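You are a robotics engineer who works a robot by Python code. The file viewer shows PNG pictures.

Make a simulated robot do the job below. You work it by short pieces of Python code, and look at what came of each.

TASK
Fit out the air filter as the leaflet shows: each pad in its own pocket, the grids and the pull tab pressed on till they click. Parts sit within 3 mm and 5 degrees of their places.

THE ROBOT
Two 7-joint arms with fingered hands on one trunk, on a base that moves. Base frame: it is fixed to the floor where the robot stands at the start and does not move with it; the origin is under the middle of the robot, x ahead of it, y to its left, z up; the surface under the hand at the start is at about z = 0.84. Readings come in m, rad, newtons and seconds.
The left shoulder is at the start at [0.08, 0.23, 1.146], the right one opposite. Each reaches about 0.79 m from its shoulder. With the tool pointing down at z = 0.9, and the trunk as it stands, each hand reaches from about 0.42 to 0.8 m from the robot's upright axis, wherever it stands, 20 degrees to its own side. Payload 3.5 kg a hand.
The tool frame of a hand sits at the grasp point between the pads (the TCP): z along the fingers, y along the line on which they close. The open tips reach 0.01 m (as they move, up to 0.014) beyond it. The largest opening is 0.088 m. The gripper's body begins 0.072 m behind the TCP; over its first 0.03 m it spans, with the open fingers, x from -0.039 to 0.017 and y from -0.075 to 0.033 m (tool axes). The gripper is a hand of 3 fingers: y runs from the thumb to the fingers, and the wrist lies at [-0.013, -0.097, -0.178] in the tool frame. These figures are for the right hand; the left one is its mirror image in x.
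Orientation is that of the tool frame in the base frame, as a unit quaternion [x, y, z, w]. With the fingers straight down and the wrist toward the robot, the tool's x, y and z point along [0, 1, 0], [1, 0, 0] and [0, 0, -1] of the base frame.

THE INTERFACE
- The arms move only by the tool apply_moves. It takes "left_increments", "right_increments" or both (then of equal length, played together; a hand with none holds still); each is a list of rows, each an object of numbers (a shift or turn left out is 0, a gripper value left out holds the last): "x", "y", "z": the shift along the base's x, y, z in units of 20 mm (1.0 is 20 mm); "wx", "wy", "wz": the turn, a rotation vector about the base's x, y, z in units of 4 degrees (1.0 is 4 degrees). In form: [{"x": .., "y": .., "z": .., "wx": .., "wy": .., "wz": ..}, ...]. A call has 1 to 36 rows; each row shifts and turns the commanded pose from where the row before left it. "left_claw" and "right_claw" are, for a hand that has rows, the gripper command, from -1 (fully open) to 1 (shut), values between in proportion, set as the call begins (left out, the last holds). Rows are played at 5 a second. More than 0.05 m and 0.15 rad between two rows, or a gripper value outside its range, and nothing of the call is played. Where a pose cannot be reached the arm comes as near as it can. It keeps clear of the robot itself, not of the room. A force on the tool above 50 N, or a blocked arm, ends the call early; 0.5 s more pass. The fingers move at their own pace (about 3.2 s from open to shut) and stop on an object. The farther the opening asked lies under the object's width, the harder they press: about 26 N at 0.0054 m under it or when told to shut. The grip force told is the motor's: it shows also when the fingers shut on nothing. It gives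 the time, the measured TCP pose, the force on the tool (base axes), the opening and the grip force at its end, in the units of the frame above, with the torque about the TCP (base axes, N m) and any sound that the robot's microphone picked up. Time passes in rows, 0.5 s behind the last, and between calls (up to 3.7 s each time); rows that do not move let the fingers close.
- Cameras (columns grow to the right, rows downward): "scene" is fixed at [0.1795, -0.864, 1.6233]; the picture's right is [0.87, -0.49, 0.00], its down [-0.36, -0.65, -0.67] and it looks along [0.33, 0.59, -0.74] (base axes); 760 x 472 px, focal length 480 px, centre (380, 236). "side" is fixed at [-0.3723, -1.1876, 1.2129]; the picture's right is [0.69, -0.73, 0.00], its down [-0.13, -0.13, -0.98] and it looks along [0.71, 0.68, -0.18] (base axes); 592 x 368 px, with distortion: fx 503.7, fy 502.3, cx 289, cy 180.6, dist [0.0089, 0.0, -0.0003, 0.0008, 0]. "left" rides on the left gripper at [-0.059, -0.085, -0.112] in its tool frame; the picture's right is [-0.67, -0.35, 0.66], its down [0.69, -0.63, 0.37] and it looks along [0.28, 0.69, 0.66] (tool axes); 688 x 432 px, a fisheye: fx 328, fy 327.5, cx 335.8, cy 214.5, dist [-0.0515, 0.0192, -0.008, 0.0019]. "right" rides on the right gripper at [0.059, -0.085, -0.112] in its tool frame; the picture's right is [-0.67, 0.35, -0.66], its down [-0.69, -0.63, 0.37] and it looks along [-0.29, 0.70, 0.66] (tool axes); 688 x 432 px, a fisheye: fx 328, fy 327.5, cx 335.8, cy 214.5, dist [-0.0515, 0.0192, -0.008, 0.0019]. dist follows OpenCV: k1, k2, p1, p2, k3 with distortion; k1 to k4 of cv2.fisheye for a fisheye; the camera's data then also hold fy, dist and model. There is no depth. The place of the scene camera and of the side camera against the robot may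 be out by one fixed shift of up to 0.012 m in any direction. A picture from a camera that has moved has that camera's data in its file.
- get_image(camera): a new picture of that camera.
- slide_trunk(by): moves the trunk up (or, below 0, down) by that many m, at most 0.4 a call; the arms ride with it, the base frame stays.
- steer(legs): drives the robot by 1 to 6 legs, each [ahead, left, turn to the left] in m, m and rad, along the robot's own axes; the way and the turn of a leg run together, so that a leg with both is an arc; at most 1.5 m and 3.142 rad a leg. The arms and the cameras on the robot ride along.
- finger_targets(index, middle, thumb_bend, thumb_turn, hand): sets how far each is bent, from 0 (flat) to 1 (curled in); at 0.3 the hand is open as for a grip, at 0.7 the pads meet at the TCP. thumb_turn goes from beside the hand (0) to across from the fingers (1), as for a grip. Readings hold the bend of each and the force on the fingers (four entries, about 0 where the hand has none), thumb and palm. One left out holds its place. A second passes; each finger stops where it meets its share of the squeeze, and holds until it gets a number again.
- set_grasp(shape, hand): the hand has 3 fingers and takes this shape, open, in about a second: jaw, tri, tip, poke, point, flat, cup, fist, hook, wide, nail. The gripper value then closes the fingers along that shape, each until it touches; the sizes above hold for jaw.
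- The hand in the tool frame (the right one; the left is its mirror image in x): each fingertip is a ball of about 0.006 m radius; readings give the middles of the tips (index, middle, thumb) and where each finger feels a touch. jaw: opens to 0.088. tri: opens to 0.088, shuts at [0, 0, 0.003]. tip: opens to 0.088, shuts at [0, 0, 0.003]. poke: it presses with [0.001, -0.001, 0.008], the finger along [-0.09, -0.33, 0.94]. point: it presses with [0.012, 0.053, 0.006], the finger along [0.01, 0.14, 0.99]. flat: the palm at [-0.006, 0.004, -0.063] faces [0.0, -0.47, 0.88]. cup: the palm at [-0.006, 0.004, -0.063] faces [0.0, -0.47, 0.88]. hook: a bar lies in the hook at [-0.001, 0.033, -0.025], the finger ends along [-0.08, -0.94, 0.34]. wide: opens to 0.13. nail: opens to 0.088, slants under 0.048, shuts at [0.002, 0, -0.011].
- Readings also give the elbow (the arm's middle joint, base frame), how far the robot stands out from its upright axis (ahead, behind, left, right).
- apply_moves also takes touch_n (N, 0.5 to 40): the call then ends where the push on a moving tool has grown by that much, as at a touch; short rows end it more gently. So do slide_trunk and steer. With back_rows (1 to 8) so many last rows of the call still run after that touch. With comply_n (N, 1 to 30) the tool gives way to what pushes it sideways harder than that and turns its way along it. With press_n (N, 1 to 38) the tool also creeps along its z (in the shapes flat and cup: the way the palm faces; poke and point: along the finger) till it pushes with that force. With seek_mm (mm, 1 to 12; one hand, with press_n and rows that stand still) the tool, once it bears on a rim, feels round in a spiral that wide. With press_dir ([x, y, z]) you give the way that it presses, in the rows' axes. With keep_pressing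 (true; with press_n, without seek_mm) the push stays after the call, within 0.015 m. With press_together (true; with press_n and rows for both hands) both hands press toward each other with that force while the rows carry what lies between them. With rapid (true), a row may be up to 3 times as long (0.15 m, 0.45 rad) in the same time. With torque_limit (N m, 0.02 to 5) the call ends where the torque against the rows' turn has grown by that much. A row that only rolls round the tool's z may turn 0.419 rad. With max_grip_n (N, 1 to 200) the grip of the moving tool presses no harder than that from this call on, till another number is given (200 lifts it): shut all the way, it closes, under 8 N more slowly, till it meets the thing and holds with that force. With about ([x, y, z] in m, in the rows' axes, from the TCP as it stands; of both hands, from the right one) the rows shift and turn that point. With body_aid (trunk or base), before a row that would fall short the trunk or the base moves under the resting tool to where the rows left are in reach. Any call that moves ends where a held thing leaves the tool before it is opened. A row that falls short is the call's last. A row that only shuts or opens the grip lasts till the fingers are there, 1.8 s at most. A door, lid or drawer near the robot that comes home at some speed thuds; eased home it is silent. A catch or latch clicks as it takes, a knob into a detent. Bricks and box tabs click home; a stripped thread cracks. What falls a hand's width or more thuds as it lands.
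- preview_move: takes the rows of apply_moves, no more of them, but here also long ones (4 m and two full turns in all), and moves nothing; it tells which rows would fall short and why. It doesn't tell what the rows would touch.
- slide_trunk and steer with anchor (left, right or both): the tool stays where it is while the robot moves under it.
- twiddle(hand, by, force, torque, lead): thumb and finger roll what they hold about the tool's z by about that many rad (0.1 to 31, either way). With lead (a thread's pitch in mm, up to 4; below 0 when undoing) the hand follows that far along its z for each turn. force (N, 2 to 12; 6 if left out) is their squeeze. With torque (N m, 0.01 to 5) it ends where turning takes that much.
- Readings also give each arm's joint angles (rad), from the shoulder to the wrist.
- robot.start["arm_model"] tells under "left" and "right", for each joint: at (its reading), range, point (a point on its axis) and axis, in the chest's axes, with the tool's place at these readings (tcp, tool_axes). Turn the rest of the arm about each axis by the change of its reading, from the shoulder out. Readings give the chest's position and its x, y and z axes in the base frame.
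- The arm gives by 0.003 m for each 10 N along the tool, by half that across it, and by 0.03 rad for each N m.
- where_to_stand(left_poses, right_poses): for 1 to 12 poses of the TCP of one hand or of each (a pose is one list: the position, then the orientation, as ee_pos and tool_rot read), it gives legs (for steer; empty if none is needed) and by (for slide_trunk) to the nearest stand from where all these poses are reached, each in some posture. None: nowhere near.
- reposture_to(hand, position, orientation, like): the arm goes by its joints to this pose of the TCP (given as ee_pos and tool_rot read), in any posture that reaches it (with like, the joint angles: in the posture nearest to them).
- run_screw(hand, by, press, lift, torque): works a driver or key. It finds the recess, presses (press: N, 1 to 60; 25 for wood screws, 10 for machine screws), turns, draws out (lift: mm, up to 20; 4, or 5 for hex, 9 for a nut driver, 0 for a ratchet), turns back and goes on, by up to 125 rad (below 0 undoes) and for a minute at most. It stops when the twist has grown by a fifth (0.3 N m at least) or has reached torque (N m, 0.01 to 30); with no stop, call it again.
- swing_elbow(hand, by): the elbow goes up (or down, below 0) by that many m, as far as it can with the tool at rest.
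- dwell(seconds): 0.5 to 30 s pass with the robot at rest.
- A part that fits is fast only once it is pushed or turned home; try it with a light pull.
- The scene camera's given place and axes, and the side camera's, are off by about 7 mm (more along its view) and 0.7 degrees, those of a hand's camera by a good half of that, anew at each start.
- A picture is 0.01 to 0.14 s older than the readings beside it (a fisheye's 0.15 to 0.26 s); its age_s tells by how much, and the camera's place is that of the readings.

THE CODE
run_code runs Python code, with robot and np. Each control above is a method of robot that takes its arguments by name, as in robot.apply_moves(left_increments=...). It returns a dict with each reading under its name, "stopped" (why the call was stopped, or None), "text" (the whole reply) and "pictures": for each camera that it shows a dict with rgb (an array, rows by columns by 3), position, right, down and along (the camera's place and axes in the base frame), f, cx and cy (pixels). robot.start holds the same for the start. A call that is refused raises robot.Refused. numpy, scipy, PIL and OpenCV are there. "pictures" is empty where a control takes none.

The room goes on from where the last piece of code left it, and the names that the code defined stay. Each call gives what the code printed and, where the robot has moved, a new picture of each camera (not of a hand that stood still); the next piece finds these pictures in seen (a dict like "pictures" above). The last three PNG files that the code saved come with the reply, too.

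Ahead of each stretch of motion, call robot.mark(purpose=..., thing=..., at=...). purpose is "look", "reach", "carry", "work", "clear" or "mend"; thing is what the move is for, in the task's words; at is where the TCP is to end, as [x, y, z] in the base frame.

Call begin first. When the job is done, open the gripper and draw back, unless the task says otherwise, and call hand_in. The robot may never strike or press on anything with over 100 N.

Request:
begin()

```text
The code runs in /workdir/runs/start0.
time: 0.0
left_ee_pos: [0.4881, -0.0296, 1.1784]
left_tool_rot: [0.707, 0.707, 0.0, -0.001]
left_ft_force: [0.1, 0.6, -1.3]
left_wrist_torque: [-0.01, 0.0, 0.02]
left_grip_width: 0.0876
left_finger_force: 0.0
left_shape: jaw
left_bend: [0.3, 0.3, 0.3, 0.97]
left_finger forces: [0.1, 0.1, 0.0, 0.0, 0.1, 0.0]
left_fingertips: [[-0.0048, 0.0491, 0.0019], [0.0094, 0.0499, 0.0029], [0.0003, -0.0501, 0.0008]]
left_joint angles: [2.353, 0.719, -1.442, 1.616, 2.157, -1.796, 1.976]
left_elbow: [0.3206, 0.2615, 1.3317]
right_ee_pos: [0.3107, -0.4669, 1.0737]
right_tool_rot: [0.707, 0.707, 0.001, 0.0]
right_ft_force: [0.6, -0.1, 0.4]
right_wrist_torque: [0.02, 0.0, 0.02]
right_grip_width: 0.0874
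right_finger_force: 0.0
right_shape: jaw
right_bend: [0.3, 0.3, 0.3, 0.97]
right_finger forces: [0.1, 0.1, 0.0, 0.0, 0.0, 0.2]
right_fingertips: [[0.005, 0.0497, 0.0016], [-0.0086, 0.0493, 0.0031], [0.0003, -0.0503, 0.0012]]
right_joint angles: [1.71, 2.566, -1.4, 2.272, 2.236, -1.185, 0.435]
right_elbow: [-0.0748, -0.4795, 1.2163]
trunk travel left (down, up): [-0.2, 0.254]
robot x, y, heading: [-0.0007, 0.0005, 0.002]
stands out: [0.552, 0.23, 0.316, 0.555]
chest position: [0.0243, -0.0015, 1.1225]
chest axes: [[0.985, 0.0003, -0.1726], [0.0, 1.0, 0.0016], [0.1726, -0.0015, 0.985]]
at 0 s; pictures: scene, right, left, side
```

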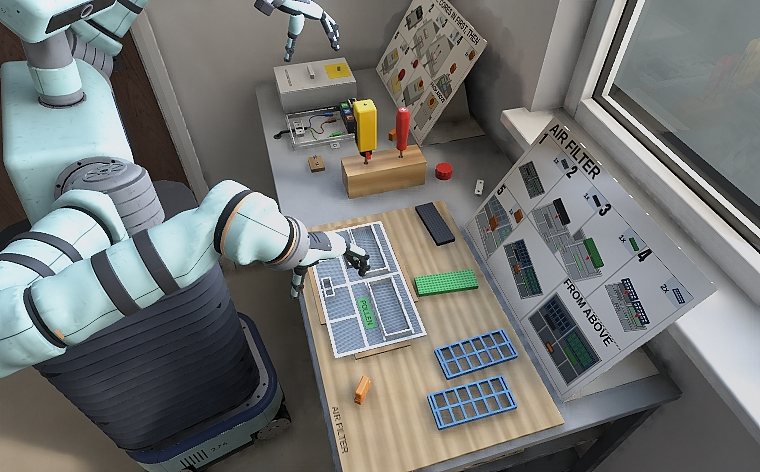

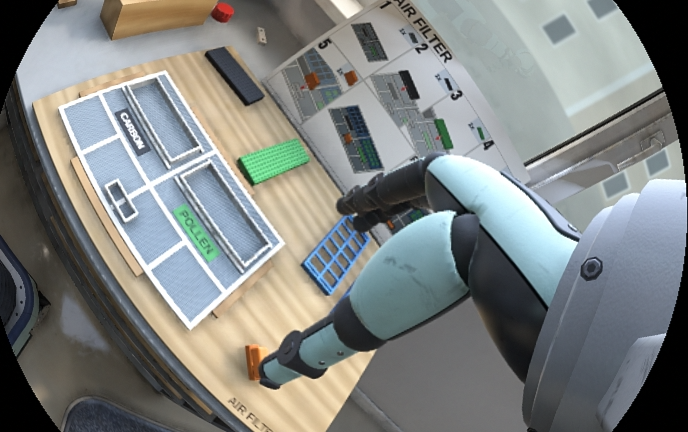

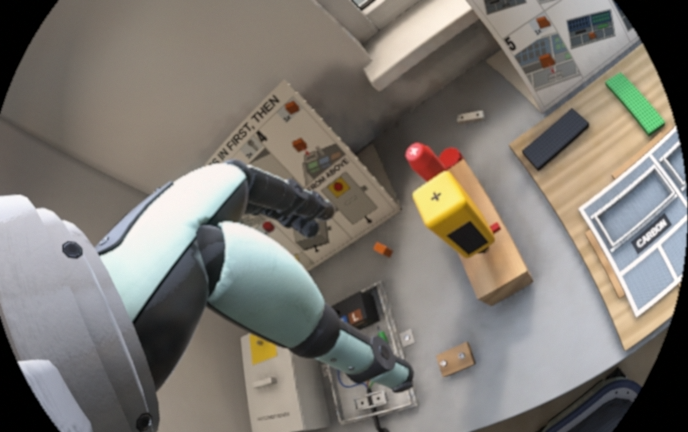

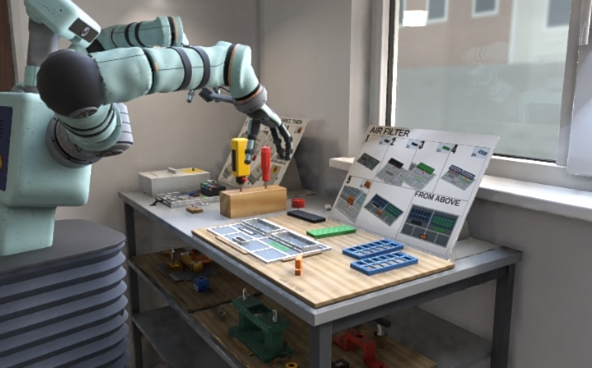

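```python
import cv2, numpy as np
from PIL import Image
print(robot.start.keys())
P=robot.start['pictures']
for k,v in P.items():
    print(k,{a:(b if a!='rgb' else b.shape) for a,b in v.items()})
def crop(p,box,s,name):
    im=p['rgb'] if isinstance(p,dict) else p
    x0,y0,x1,y1=box
    c=cv2.resize(im[y0:y1,x0:x1],None,fx=s,fy=s,interpolation=cv2.INTER_CUBIC)
    Image.fromarray(c).save(name)
crop(P['scene'],(460,110,730,410),4,'a.png')
crop(P['side'],(320,115,510,265),6,'b.png')
crop(P['scene'],(290,190,570,460),4,'c.png')
```

```text
dict_keys(['stopped', 'text', 'time', 'left_ee_pos', 'left_tool_rot', 'left_ft_force', 'left_wrist_torque', 'left_grip_width', 'left_finger_force', 'left_shape', 'left_bend', 'left_finger forces', 'left_fingertips', 'left_joint angles', 'left_elbow', 'right_ee_pos', 'right_tool_rot', 'right_ft_force', 'right_wrist_torque', 'right_grip_width', 'right_finger_force', 'right_shape', 'right_bend', 'right_finger forces', 'right_fingertips', 'right_joint angles', 'right_elbow', 'trunk travel left (down, up)', 'robot x, y, heading', 'stands out', 'chest position', 'chest axes', 'pictures', 'arm_model'])
scene {'position': array([ 0.1795, -0.864 ,  1.6233]), 'right': array([ 0.8729, -0.4879,  0.    ]), 'down': array([-0.362 , -0.6478, -0.6703]), 'along': array([ 0.327 ,  0.5851, -0.7421]), 'f': 479.9, 'cx': 380.0, 'cy': 236.0, 'age_s': 0.091, 'rgb': (472, 760, 3)}
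right {'position': array([ 0.2243, -0.4075,  1.1859]), 'right': array([ 0.3491, -0.671 ,  0.6542]), 'down': array([-0.63  , -0.6848, -0.3662]), 'along': array([ 0.6937, -0.2843, -0.6617]), 'f': 328.0, 'cx': 335.8, 'cy': 214.5, 'fy': 327.5, 'dist': array([-0.0515,  0.0192, -0.008 ,  0.0019]), 'model': 'fisheye', 'age_s': 0.246, 'rgb': (432, 688, 3)}
left {'position': array([ 0.4021, -0.0891,  1.2908]), 'right': array([-0.349 , -0.6694, -0.6559]), 'down': array([-0.6293,  0.6859, -0.3653]), 'along': array([ 0.6944,  0.2853, -0.6606]), 'f': 328.0, 'cx': 335.8, 'cy': 214.5, 'fy': 327.5, 'dist': array([-0.0515,  0.0192, -0.008 ,  0.0019]), 'model': 'fisheye', 'age_s': 0.201, 'rgb': (432, 688, 3)}
side {'position': array([-0.3723, -1.1876,  1.2129]), 'right': array([ 0.6877, -0.726 ,  0.    ]), 'down': array([-0.1338, -0.1268, -0.9829]), 'along': array([ 0.7136,  0.6759, -0.1843]), 'f': 503.7, 'cx': 289.0, 'cy': 180.6, 'fy': 502.3, 'dist': array([ 0.0089,  0.    , -0.0003,  0.0008,  0.    ]), 'model': 'radial', 'age_s': 0.089, 'rgb': (368, 592, 3)}
at 0 s; pictures: a.png, b.png, c.png
```

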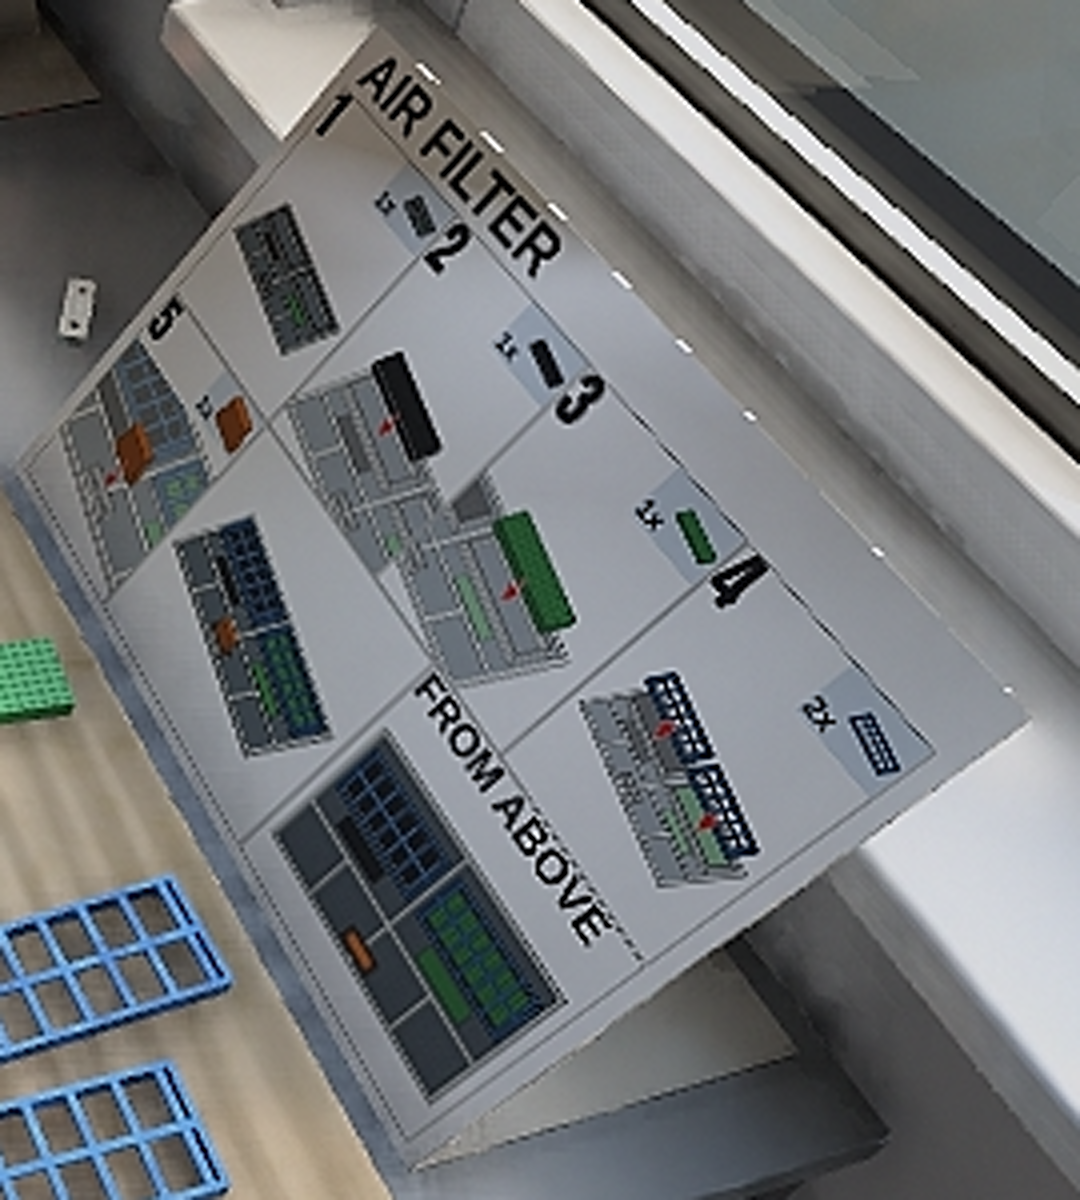

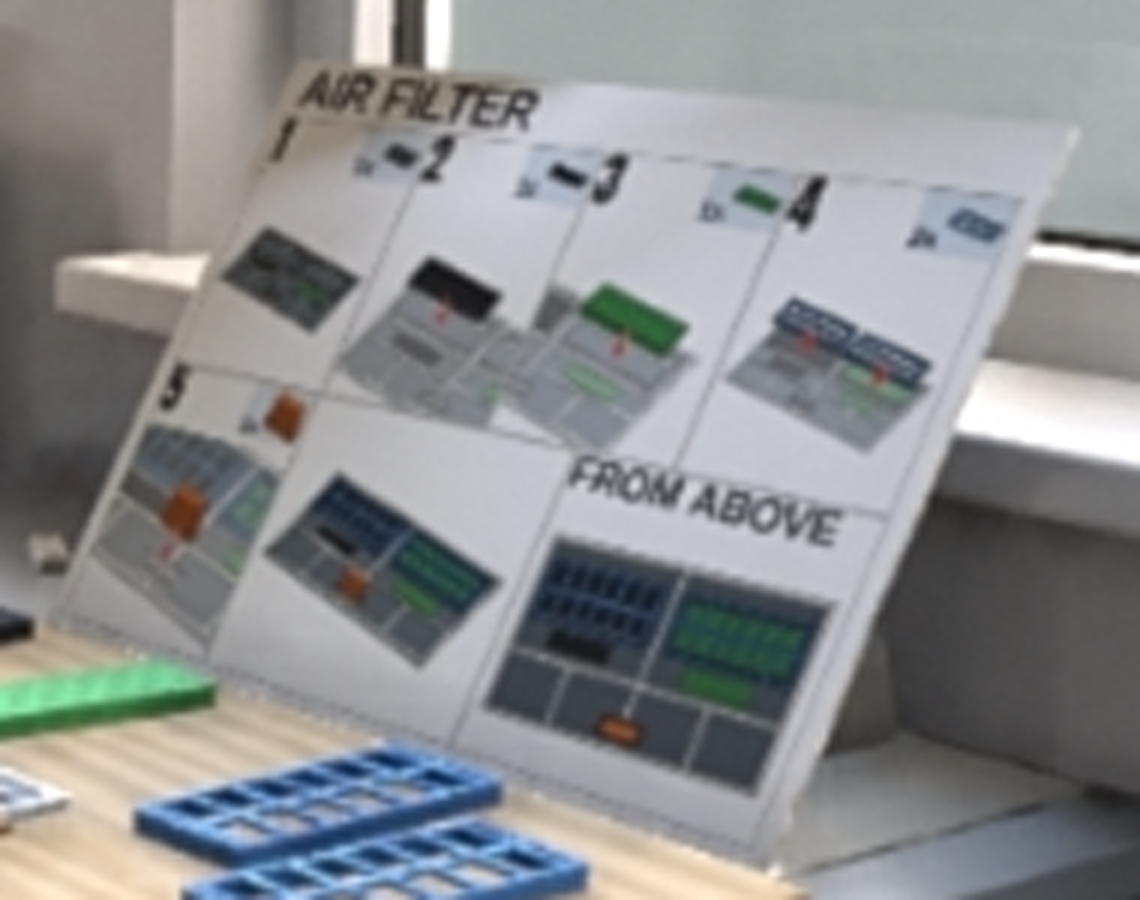

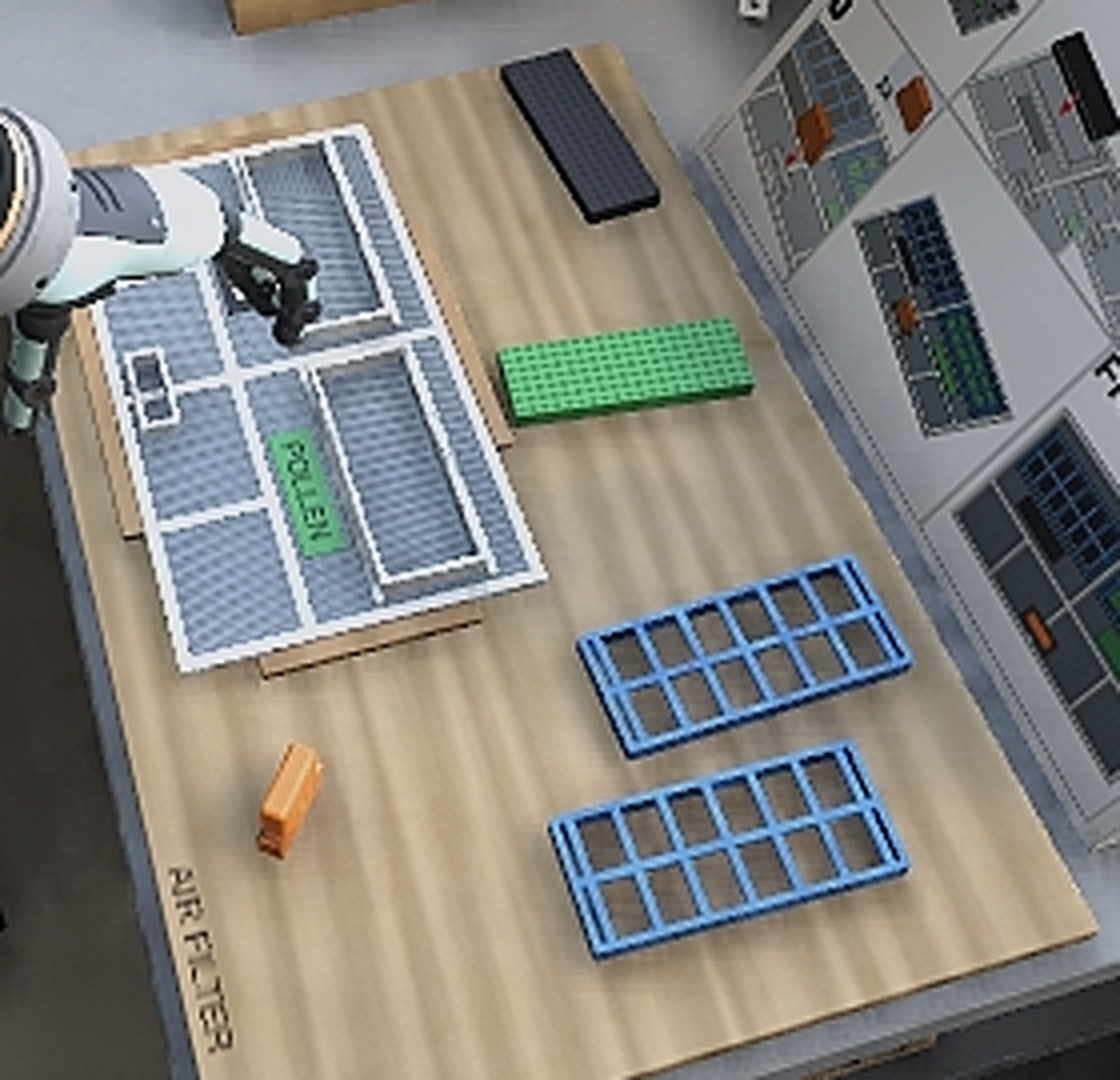

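```python
from scipy.spatial.transform import Rotation as R
from scipy.optimize import least_squares
def Rc(p): return np.array([p['right'],p['down'],p['along']])  # rows
def proj(p,X):
    X=np.atleast_2d(np.array(X,float)); c=(X-p['position'])@Rc(p).T
    fx=p['f'];fy=p.get('fy',fx)
    m=p.get('model')
    if m=='fisheye':
        r=np.hypot(c[:,0],c[:,1]); th=np.arctan2(r,c[:,2]); k=p['dist']
        td=th*(1+k[0]*th**2+k[1]*th**4+k[2]*th**6+k[3]*th**8)
        s=td/np.maximum(r,1e-12); x=c[:,0]*s;y=c[:,1]*s
    else:
        x=c[:,0]/c[:,2];y=c[:,1]/c[:,2]
        if m=='radial':
            k1,k2,p1,p2,k3=p['dist'];r2=x*x+y*y;g=1+k1*r2+k2*r2**2+k3*r2**3
            x,y=x*g+2*p1*x*y+p2*(r2+2*x*x),y*g+p1*(r2+2*y*y)+2*p2*x*y
    return np.stack([fx*x+p['cx'],fy*y+p['cy']],1)
def ray(p,uv):
    fx=p['f'];fy=p.get('fy',fx);m=p.get('model')
    x=(uv[0]-p['cx'])/fx;y=(uv[1]-p['cy'])/fy
    if m=='fisheye':
        td=np.hypot(x,y);th=td;k=p['dist']
        for _ in range(30): th=td/(1+k[0]*th**2+k[1]*th**4+k[2]*th**6+k[3]*th**8)
        c=np.array([x/td*np.sin(th),y/td*np.sin(th),np.cos(th)])
    else:
        if m=='radial':
            q=cv2.undistortPoints(np.array([[uv]],float),np.array([[fx,0,p['cx']],[0,fy,p['cy']],[0,0,1]]),np.array(p['dist']))[0,0];x,y=q
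        c=np.array([x,y,1.]);c/=np.linalg.norm(c)
    d=np.linalg.solve(Rc(p),c);return d/np.linalg.norm(d)
def onz(p,uv,z):
    d=ray(p,uv);return p['position']+d*(z-p['position'][2])/d[2]
def tri(obs):
    A=np.zeros((3,3));b=np.zeros(3)
    for p,uv in obs:
        d=ray(p,uv);M=np.eye(3)-np.outer(d,d);A+=M;b+=M@p['position']
    X=np.linalg.solve(A,b)
    return X,[np.round(proj(p,X)[0]-uv,1) for p,uv in obs]
def gcrop(p,box,s,name,step=10,pts=None,lines=None):
    im=p['rgb'] if isinstance(p,dict) else p
    x0,y0,x1,y1=box
    c=cv2.resize(im[y0:y1,x0:x1],None,fx=s,fy=s,interpolation=cv2.INTER_CUBIC).copy()
    T=lambda u,v:(int(round((u-x0+.5)*s-.5)),int(round((v-y0+.5)*s-.5)))
    if step:
        for u in range((x0//step+1)*step,x1,step):
            a=T(u,y0)[0];cv2.line(c,(a,0),(a,8),(255,255,0),1);cv2.putText(c,str(u),(a-12,20),0,0.4,(255,255,0),1)
        for v in range((y0//step+1)*step,y1,step):
            a=T(x0,v)[1];cv2.line(c,(0,a),(8,a),(255,255,0),1);cv2.putText(c,str(v),(10,a+4),0,0.4,(255,255,0),1)
    if pts is not None:
        for u,v in pts: cv2.circle(c,T(u,v),3,(255,0,0),1)
    if lines is not None:
        for L in lines:
            q=np.array([T(u,v) for u,v in L],np.int32);cv2.polylines(c,[q],False,(255,0,0),1,cv2.LINE_AA)
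    Image.fromarray(c).save(name)
def ortho(p,z,xr,yr,res=0.0005,name=None,grid=0.02):
    # top view: up = +x, left = +y
    xs=np.arange(xr[1],xr[0],-res);ys=np.arange(yr[1],yr[0],-res)
    Y,X=np.meshgrid(ys,xs)
    uv=proj(p,np.stack([X.ravel(),Y.ravel(),np.full(X.size,z)],1)).astype(np.float32)
    o=cv2.remap(p['rgb'],uv[:,0].reshape(X.shape),uv[:,1].reshape(X.shape),cv2.INTER_CUBIC)
    if name:
        c=o.copy()
        for y in np.arange(np.ceil(yr[0]/grid)*grid,yr[1],grid):
            a=int(round((yr[1]-y)/res));cv2.line(c,(a,0),(a,10),(255,255,0),1);cv2.putText(c,'%.2f'%y,(a-18,22),0,0.35,(255,255,0),1)
        for x in np.arange(np.ceil(xr[0]/grid)*grid,xr[1],grid):
            a=int(round((xr[1]-x)/res));cv2.line(c,(0,a),(10,a),(255,255,0),1);cv2.putText(c,'%.2f'%x,(12,a+4),0,0.35,(255,255,0),1)
        Image.fromarray(c).save(name)
    return o
np.set_printoptions(precision=4,suppress=True,linewidth=160)
gcrop(P['right'],(40,40,320,340),4,'a.png',20)
gcrop(P['left'],(500,50,688,360),4,'b.png',20)
gcrop(P['side'],(185,195,465,315),5,'c.png',20)
```

```text
at 0 s; pictures: a.png, b.png, c.png
```

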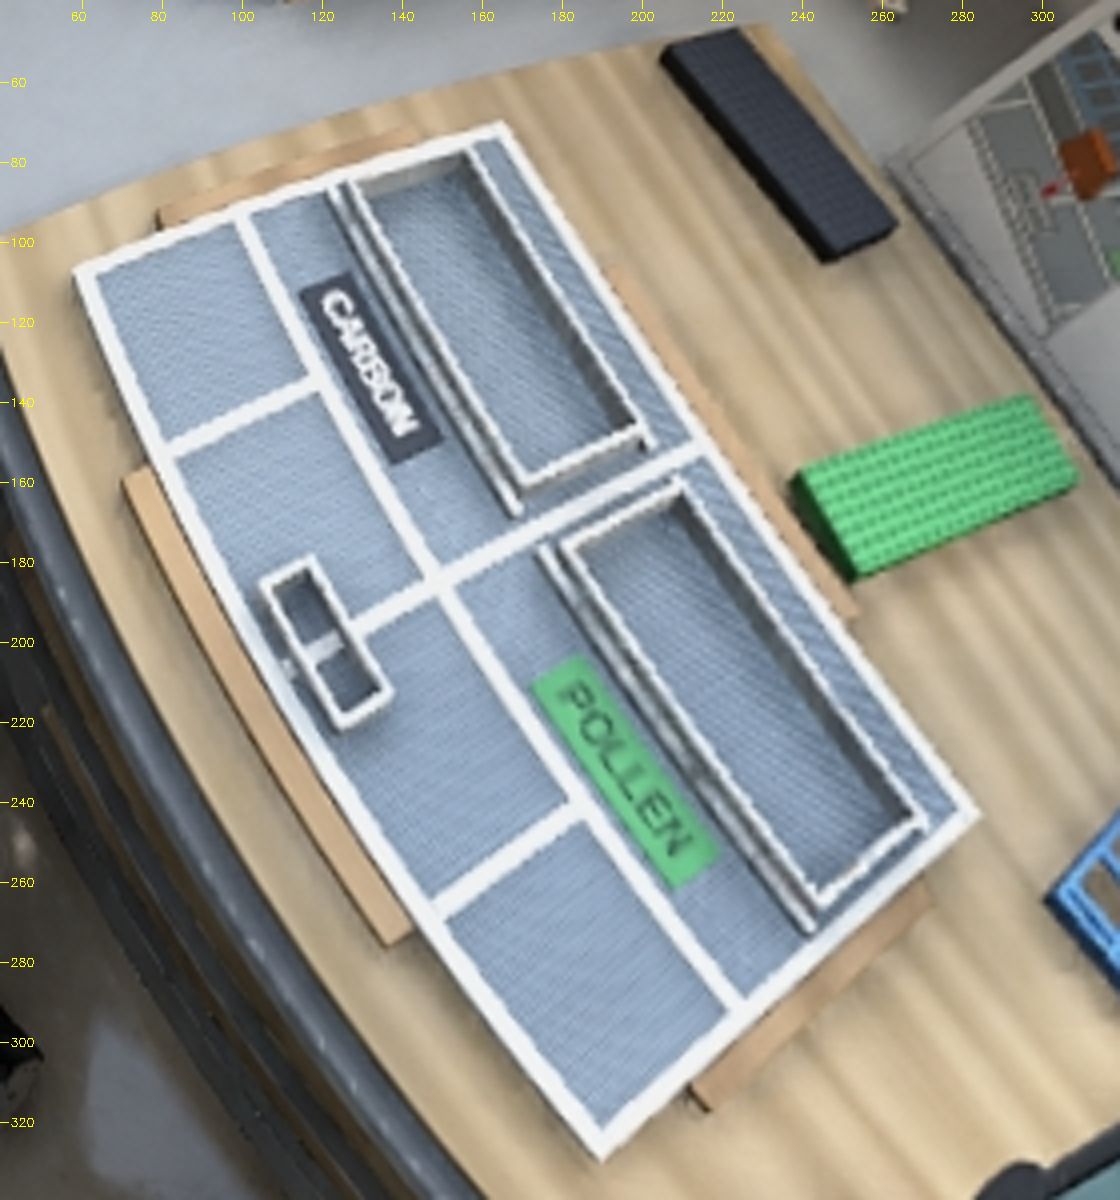

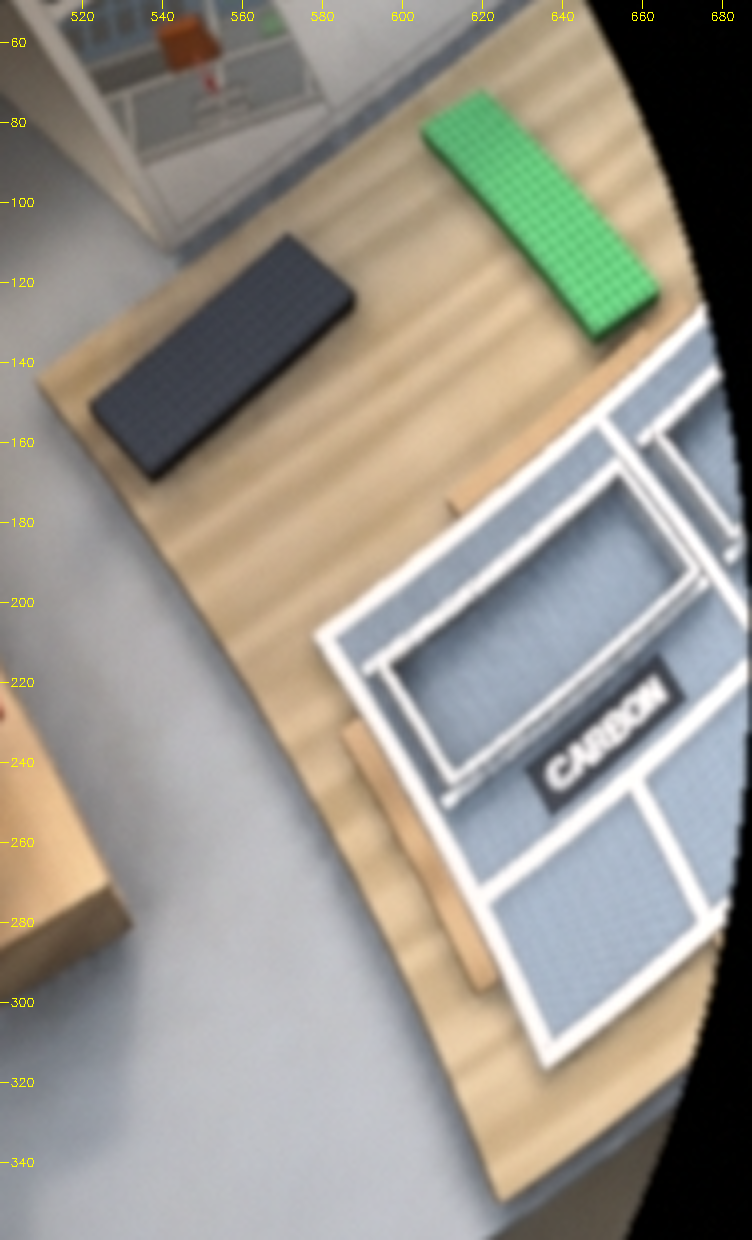

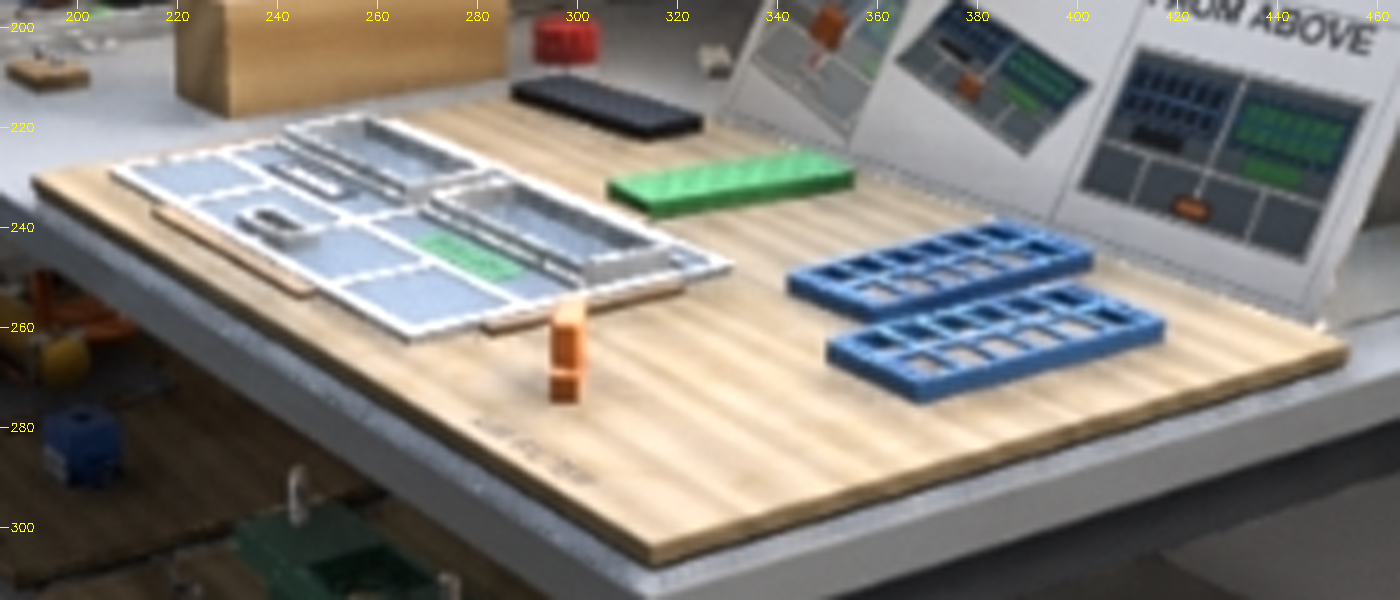

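```python
gcrop(P['scene'],(295,195,495,375),6,'a.png',10)
gcrop(P['scene'],(415,315,575,445),8,'b.png',10)
gcrop(P['right'],(220,180,400,432),5,'c.png',20)
```

```text
at 0 s; pictures: a.png, b.png, c.png
```

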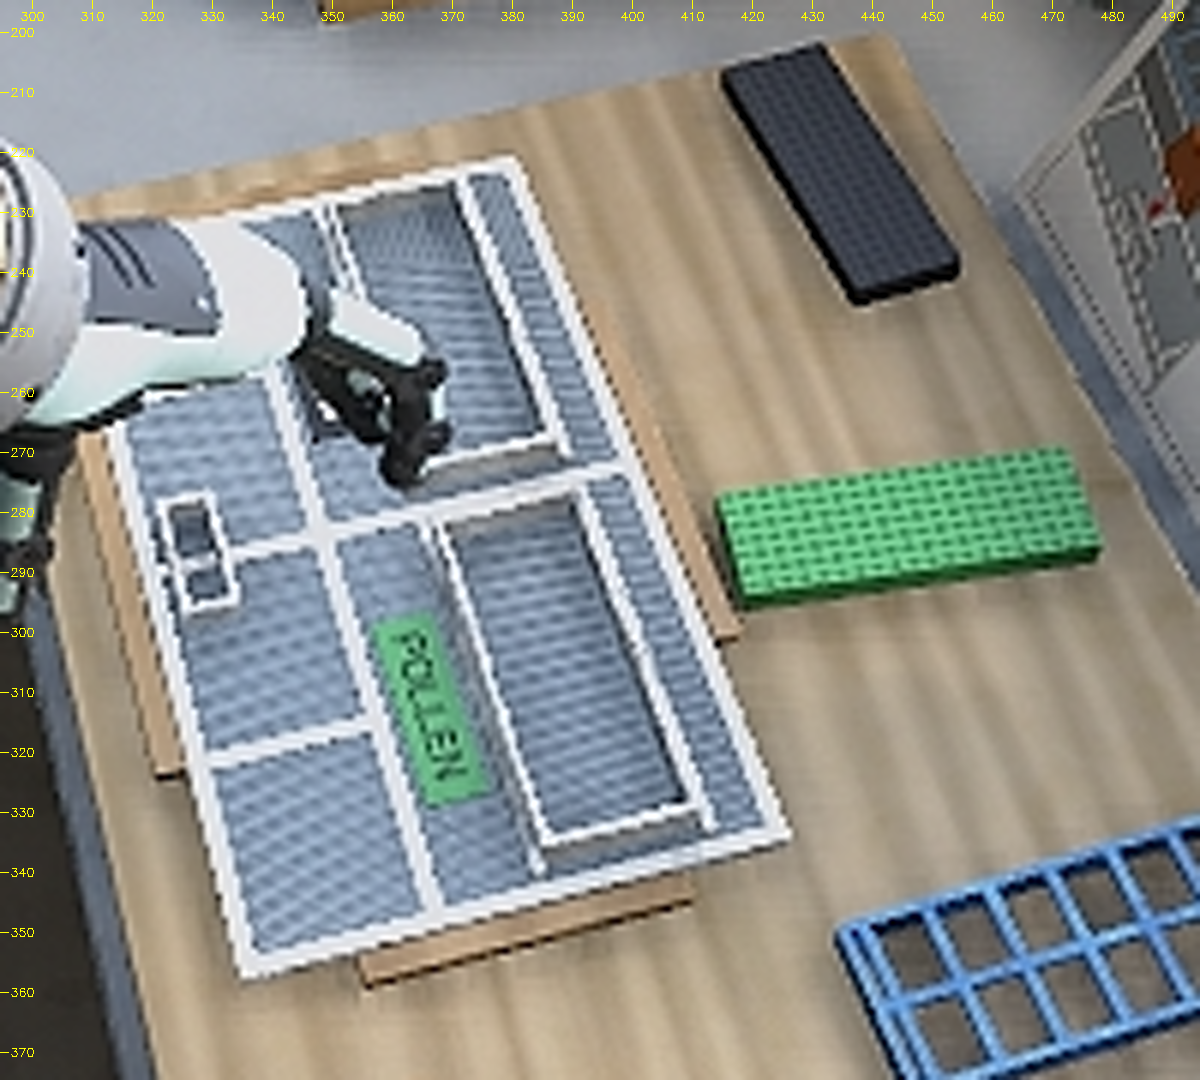

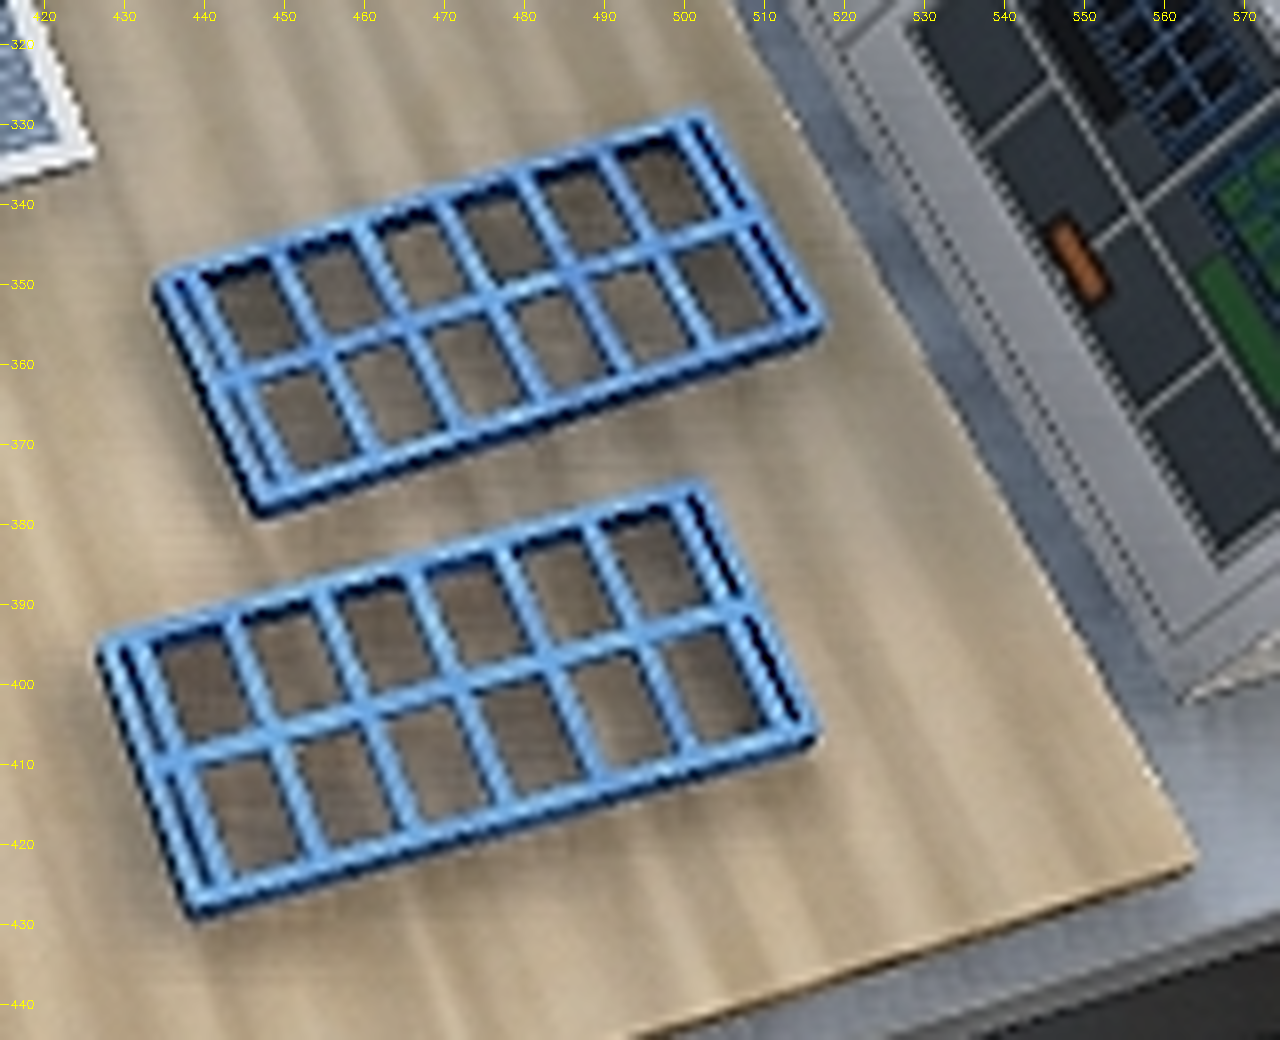

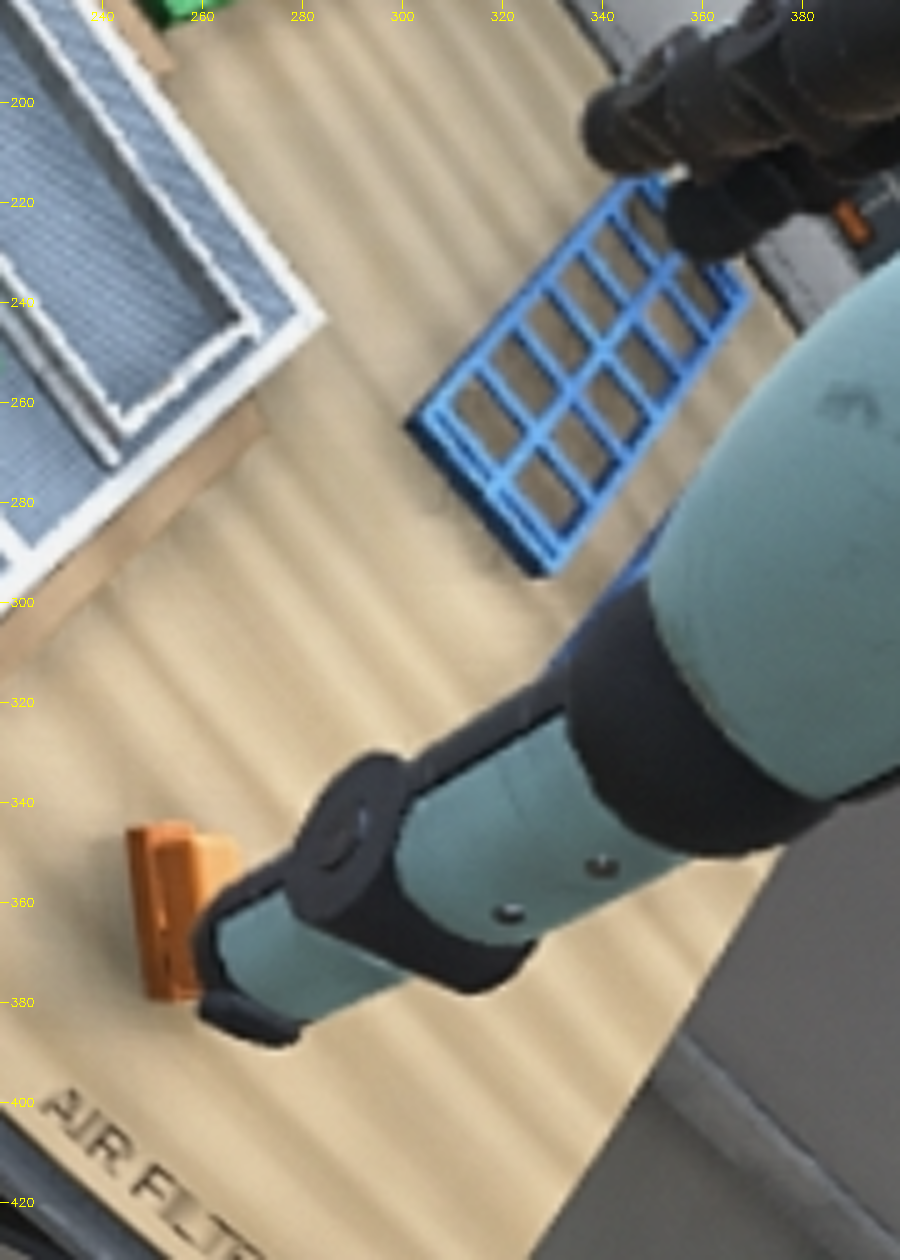

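```python
def Z(x0,y0,s): return lambda X,Y:(x0+(X+.5)/s-.5,y0+(Y+.5)/s-.5)
r1=Z(40,40,4);l1=Z(500,50,4);d1=Z(185,195,5);s1=Z(295,195,6);s2=Z(415,315,8);r2=Z(220,180,5)
OBS={
'FL':dict(right=r1(502,121),left=l1(314,633),scene=s1(513,156),side=d1(397,118)),
'NL':dict(right=r1(73,268),left=l1(548,1068),side=d1(108,171)),
'NR':dict(right=r1(603,1160),scene=s1(243,977),side=d1(410,337)),
'FR':dict(right=r1(981,815),scene=s1(790,835),side=d1(735,263)),
'C':dict(right=r1(437,583),scene=s1(322,533),side=d1(347,221)),
'TL':dict(right=r1(320,382),left=l1(633,779)),
'TR':dict(right=r1(582,807),scene=s1(378,720),side=d1(425,260)),
'FM':dict(right=r1(703,447),left=l1(601,414),scene=s1(629,467)),
'g1':dict(right=r1(803,468),left=l1(596,336),scene=s1(719,494),side=d1(609,180)),
'g2':dict(right=r1(1030,393),left=l1(423,128),scene=s1(1066,445)),
'g3':dict(right=r1(1081,478),left=l1(482,89),scene=s1(1102,546),side=d1(855,168)),
'g4':dict(right=r1(863,574),left=l1(658,290),scene=s1(743,595),side=d1(653,197)),
'b1':dict(right=r1(669,45),left=l1(152,474),scene=s1(724,68),side=d1(511,84)),
'b2':dict(right=r1(737,27),left=l1(91,405),scene=s1(821,43)),
'b3':dict(right=r1(898,222),left=l1(288,234),scene=s1(960,258),side=d1(703,115)),
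'b4':dict(right=r1(833,252),left=l1(353,293),scene=s1(855,290)),
'B_FL':dict(right=r1(766,22),left=l1(38,377),scene=s1(884,33)),
'B_NL':dict(left=l1(502,1200),side=d1(32,178)),
'B_FR':dict(scene=s2(1196,862),side=d1(1349,343)),
'G1a':dict(right=r2(420,416),scene=s2(157,275),side=d1(787,274)),
'G1b':dict(right=r2(552,572),scene=s2(259,503),side=d1(860,303)),
'G1c':dict(right=r2(752,293),scene=s2(828,316),side=d1(1095,248)),
'G1m':dict(right=r2(603,353),scene=s2(489,300)),
'G2a':dict(scene=s2(100,638),side=d1(826,338)),
'G2b':dict(scene=s2(195,908),side=d1(920,379)),
'G2c':dict(scene=s2(822,728),side=d1(1166,316)),
}
cams=['scene','side','right','left']
def adj(p,d):
    q=dict(p);Q=R.from_rotvec(d[3:6]).as_matrix()
    q['position']=p['position']+d[:3]
    for k in('right','down','along'):q[k]=Q@p[k]
    return q
names=list(OBS)
X0=np.array([tri([(P[c],np.array(uv)) for c,uv in OBS[n].items()])[0] for n in names])
sig={'scene':(0.007,0.008),'side':(0.007,0.008),'right':(0.0025,0.0045),'left':(0.0025,0.0045)}
def res(v):
    C={c:adj(P[c],v[6*i:6*i+6]) for i,c in enumerate(cams)}
    X=v[24:].reshape(-1,3);r=[]
    for n,x in zip(names,X):
        for c,uv in OBS[n].items(): r+=list((proj(C[c],x)[0]-uv)/0.5)
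    for i,c in enumerate(cams): r+=list(v[6*i:6*i+3]/sig[c][0])+list(v[6*i+3:6*i+6]/sig[c][1])
    D=dict(zip(names,X))
    for grp in (['FL','NL','NR','FR','C','TL','TR','FM'],['g1','g2','g3','g4','b1','b2','b3','b4'],['B_FL','B_NL','B_FR'],['G1a','G1b','G1c','G1m','G2a','G2b','G2c']):
        z=np.array([D[g][2] for g in grp]);r+=list((z-z.mean())/0.0003)
    return np.array(r)
s=least_squares(res,np.r_[np.zeros(24),X0.ravel()],loss='soft_l1')
print(s.x[:24].reshape(4,6))
C0={c:adj(P[c],s.x[6*i:6*i+6]) for i,c in enumerate(cams)}
D=dict(zip(names,s.x[24:].reshape(-1,3)))
for n,x0 in zip(names,X0): print(n,D[n],x0,[np.round(proj(C0[c],D[n])[0]-uv,1).tolist() for c,uv in OBS[n].items()])
```

```text
[[-0.005   0.0019 -0.0033  0.0015 -0.0002  0.0051]
 [-0.0025 -0.0019  0.0002  0.0034  0.0049  0.0089]
 [ 0.0008  0.0006 -0.0001  0.0004 -0.0026 -0.0066]
 [ 0.     -0.0006  0.0005 -0.0061  0.0016  0.0022]]
FL [ 0.5313 -0.2168  0.8577] [ 0.5381 -0.2172  0.8547] [[0.5, -0.0], [0.2, 0.3], [0.3, -0.3], [-0.5, 0.3]]
NL [ 0.3666 -0.1796  0.8577] [ 0.37   -0.1804  0.856 ] [[-0.2, 0.5], [-0.4, -0.1], [0.0, -0.6]]
NR [ 0.3013 -0.4703  0.8577] [ 0.3067 -0.4734  0.857 ] [[-0.1, -0.0], [0.2, 0.3], [-0.2, -0.5]]
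FR [ 0.4657 -0.5073  0.8577] [ 0.4736 -0.5104  0.855 ] [[0.1, -0.1], [0.1, 0.3], [-0.4, -0.2]]
C [ 0.3916 -0.3373  0.8577] [ 0.3978 -0.3388  0.8561] [[-0.1, -0.1], [-0.4, 0.1], [1.3, -0.1]]
TL [ 0.4074 -0.265   0.8577] [ 0.4076 -0.2628  0.8526] [[-0.1, -0.1], [0.1, -0.1]]
TR [ 0.3744 -0.4104  0.8577] [ 0.3797 -0.4123  0.8576] [[-0.1, -0.2], [-0.6, 0.2], [2.1, 0.4]]
FM [ 0.4944 -0.362   0.8577] [ 0.4991 -0.3615  0.8519] [[0.6, 0.2], [-0.1, 0.5], [-0.1, -0.2]]
g1 [ 0.5133 -0.3891  0.8615] [ 0.5196 -0.3907  0.8583] [[-0.7, 0.3], [-0.2, -0.9], [0.1, -0.0], [-0.2, 0.1]]
g2 [ 0.6249 -0.4283  0.8615] [ 0.6312 -0.4287  0.8558] [[-0.4, 0.1], [-0.3, -0.3], [-0.1, 0.3]]
g3 [ 0.6119 -0.4662  0.8615] [ 0.6191 -0.4688  0.858 ] [[0.1, 0.1], [0.1, 0.2], [0.1, -0.6], [0.1, 0.3]]
g4 [ 0.5001 -0.4279  0.8615] [ 0.5061 -0.4296  0.859 ] [[-0.3, -0.1], [0.4, -0.6], [0.9, -0.1], [-0.7, 1.0]]
b1 [ 0.6197 -0.2194  0.8615] [ 0.6281 -0.2195  0.8577] [[-0.2, -0.1], [-0.1, -0.2], [-0.1, 0.3], [0.1, 0.0]]
b2 [ 0.6593 -0.2252  0.8615] [ 0.667  -0.2229  0.8547] [[-0.1, 0.1], [-0.2, -0.1], [-0.1, 0.2]]
b3 [ 0.6428 -0.341   0.8615] [ 0.6515 -0.3424  0.857 ] [[0.2, -0.0], [0.0, 0.1], [-0.1, -0.0], [-0.2, -0.2]]
b4 [ 0.6027 -0.3353  0.8614] [ 0.6099 -0.3343  0.8539] [[0.4, -0.4], [0.8, 0.3], [0.2, -0.2]]
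B_FL [ 0.6917 -0.223   0.8507] [ 0.6996 -0.2209  0.8441] [[0.2, 0.1], [0.0, 0.7], [0.3, -0.1]]
B_NL [ 0.3445 -0.1449  0.8507] [ 0.3516 -0.1459  0.8505] [[0.0, 0.0], [0.1, -0.1]]
B_FR [ 0.5741 -0.7462  0.8506] [ 0.5806 -0.7526  0.8533] [[-0.2, -0.0], [0.3, -0.2]]
G1a [ 0.4598 -0.5413  0.8621] [ 0.4676 -0.5448  0.8592] [[0.3, -0.0], [-0.0, 0.1], [-0.3, -0.4]]
G1b [ 0.4494 -0.5956  0.8623] [ 0.4545 -0.5981  0.8621] [[-0.1, 0.1], [-0.2, -0.4], [2.6, 0.5]]
G1c [ 0.5824 -0.6205  0.8622] [ 0.5914 -0.6245  0.8595] [[-0.2, 0.0], [0.1, 0.1], [-0.0, -0.3]]
G1m [ 0.5197 -0.5813  0.8622] [ 0.5289 -0.5836  0.8539] [[0.2, -0.1], [-0.2, 0.0]]
G2a [ 0.4043 -0.6052  0.8622] [ 0.4114 -0.6109  0.8647] [[0.1, 0.0], [-0.1, 0.0]]
G2b [ 0.3909 -0.6603  0.8622] [ 0.3974 -0.6661  0.8655] [[0.1, -0.0], [-0.1, 0.3]]
G2c [ 0.5214 -0.6913  0.8622] [ 0.528  -0.6976  0.8651] [[-0.1, -0.0], [0.1, 0.0]]
at 0 s; pictures: none, as the robot has not moved
```

```python
ortho(C0['right'],0.866,(0.28,0.56),(-0.53,-0.16),0.0003,'a.png')
ortho(C0['scene'],0.866,(0.28,0.56),(-0.53,-0.16),0.0003,'b.png')
ortho(C0['scene'],0.862,(0.24,0.70),(-0.72,-0.18),0.0004,'c.png')
```

```text
at 0 s; pictures: a.png, b.png, c.png
```

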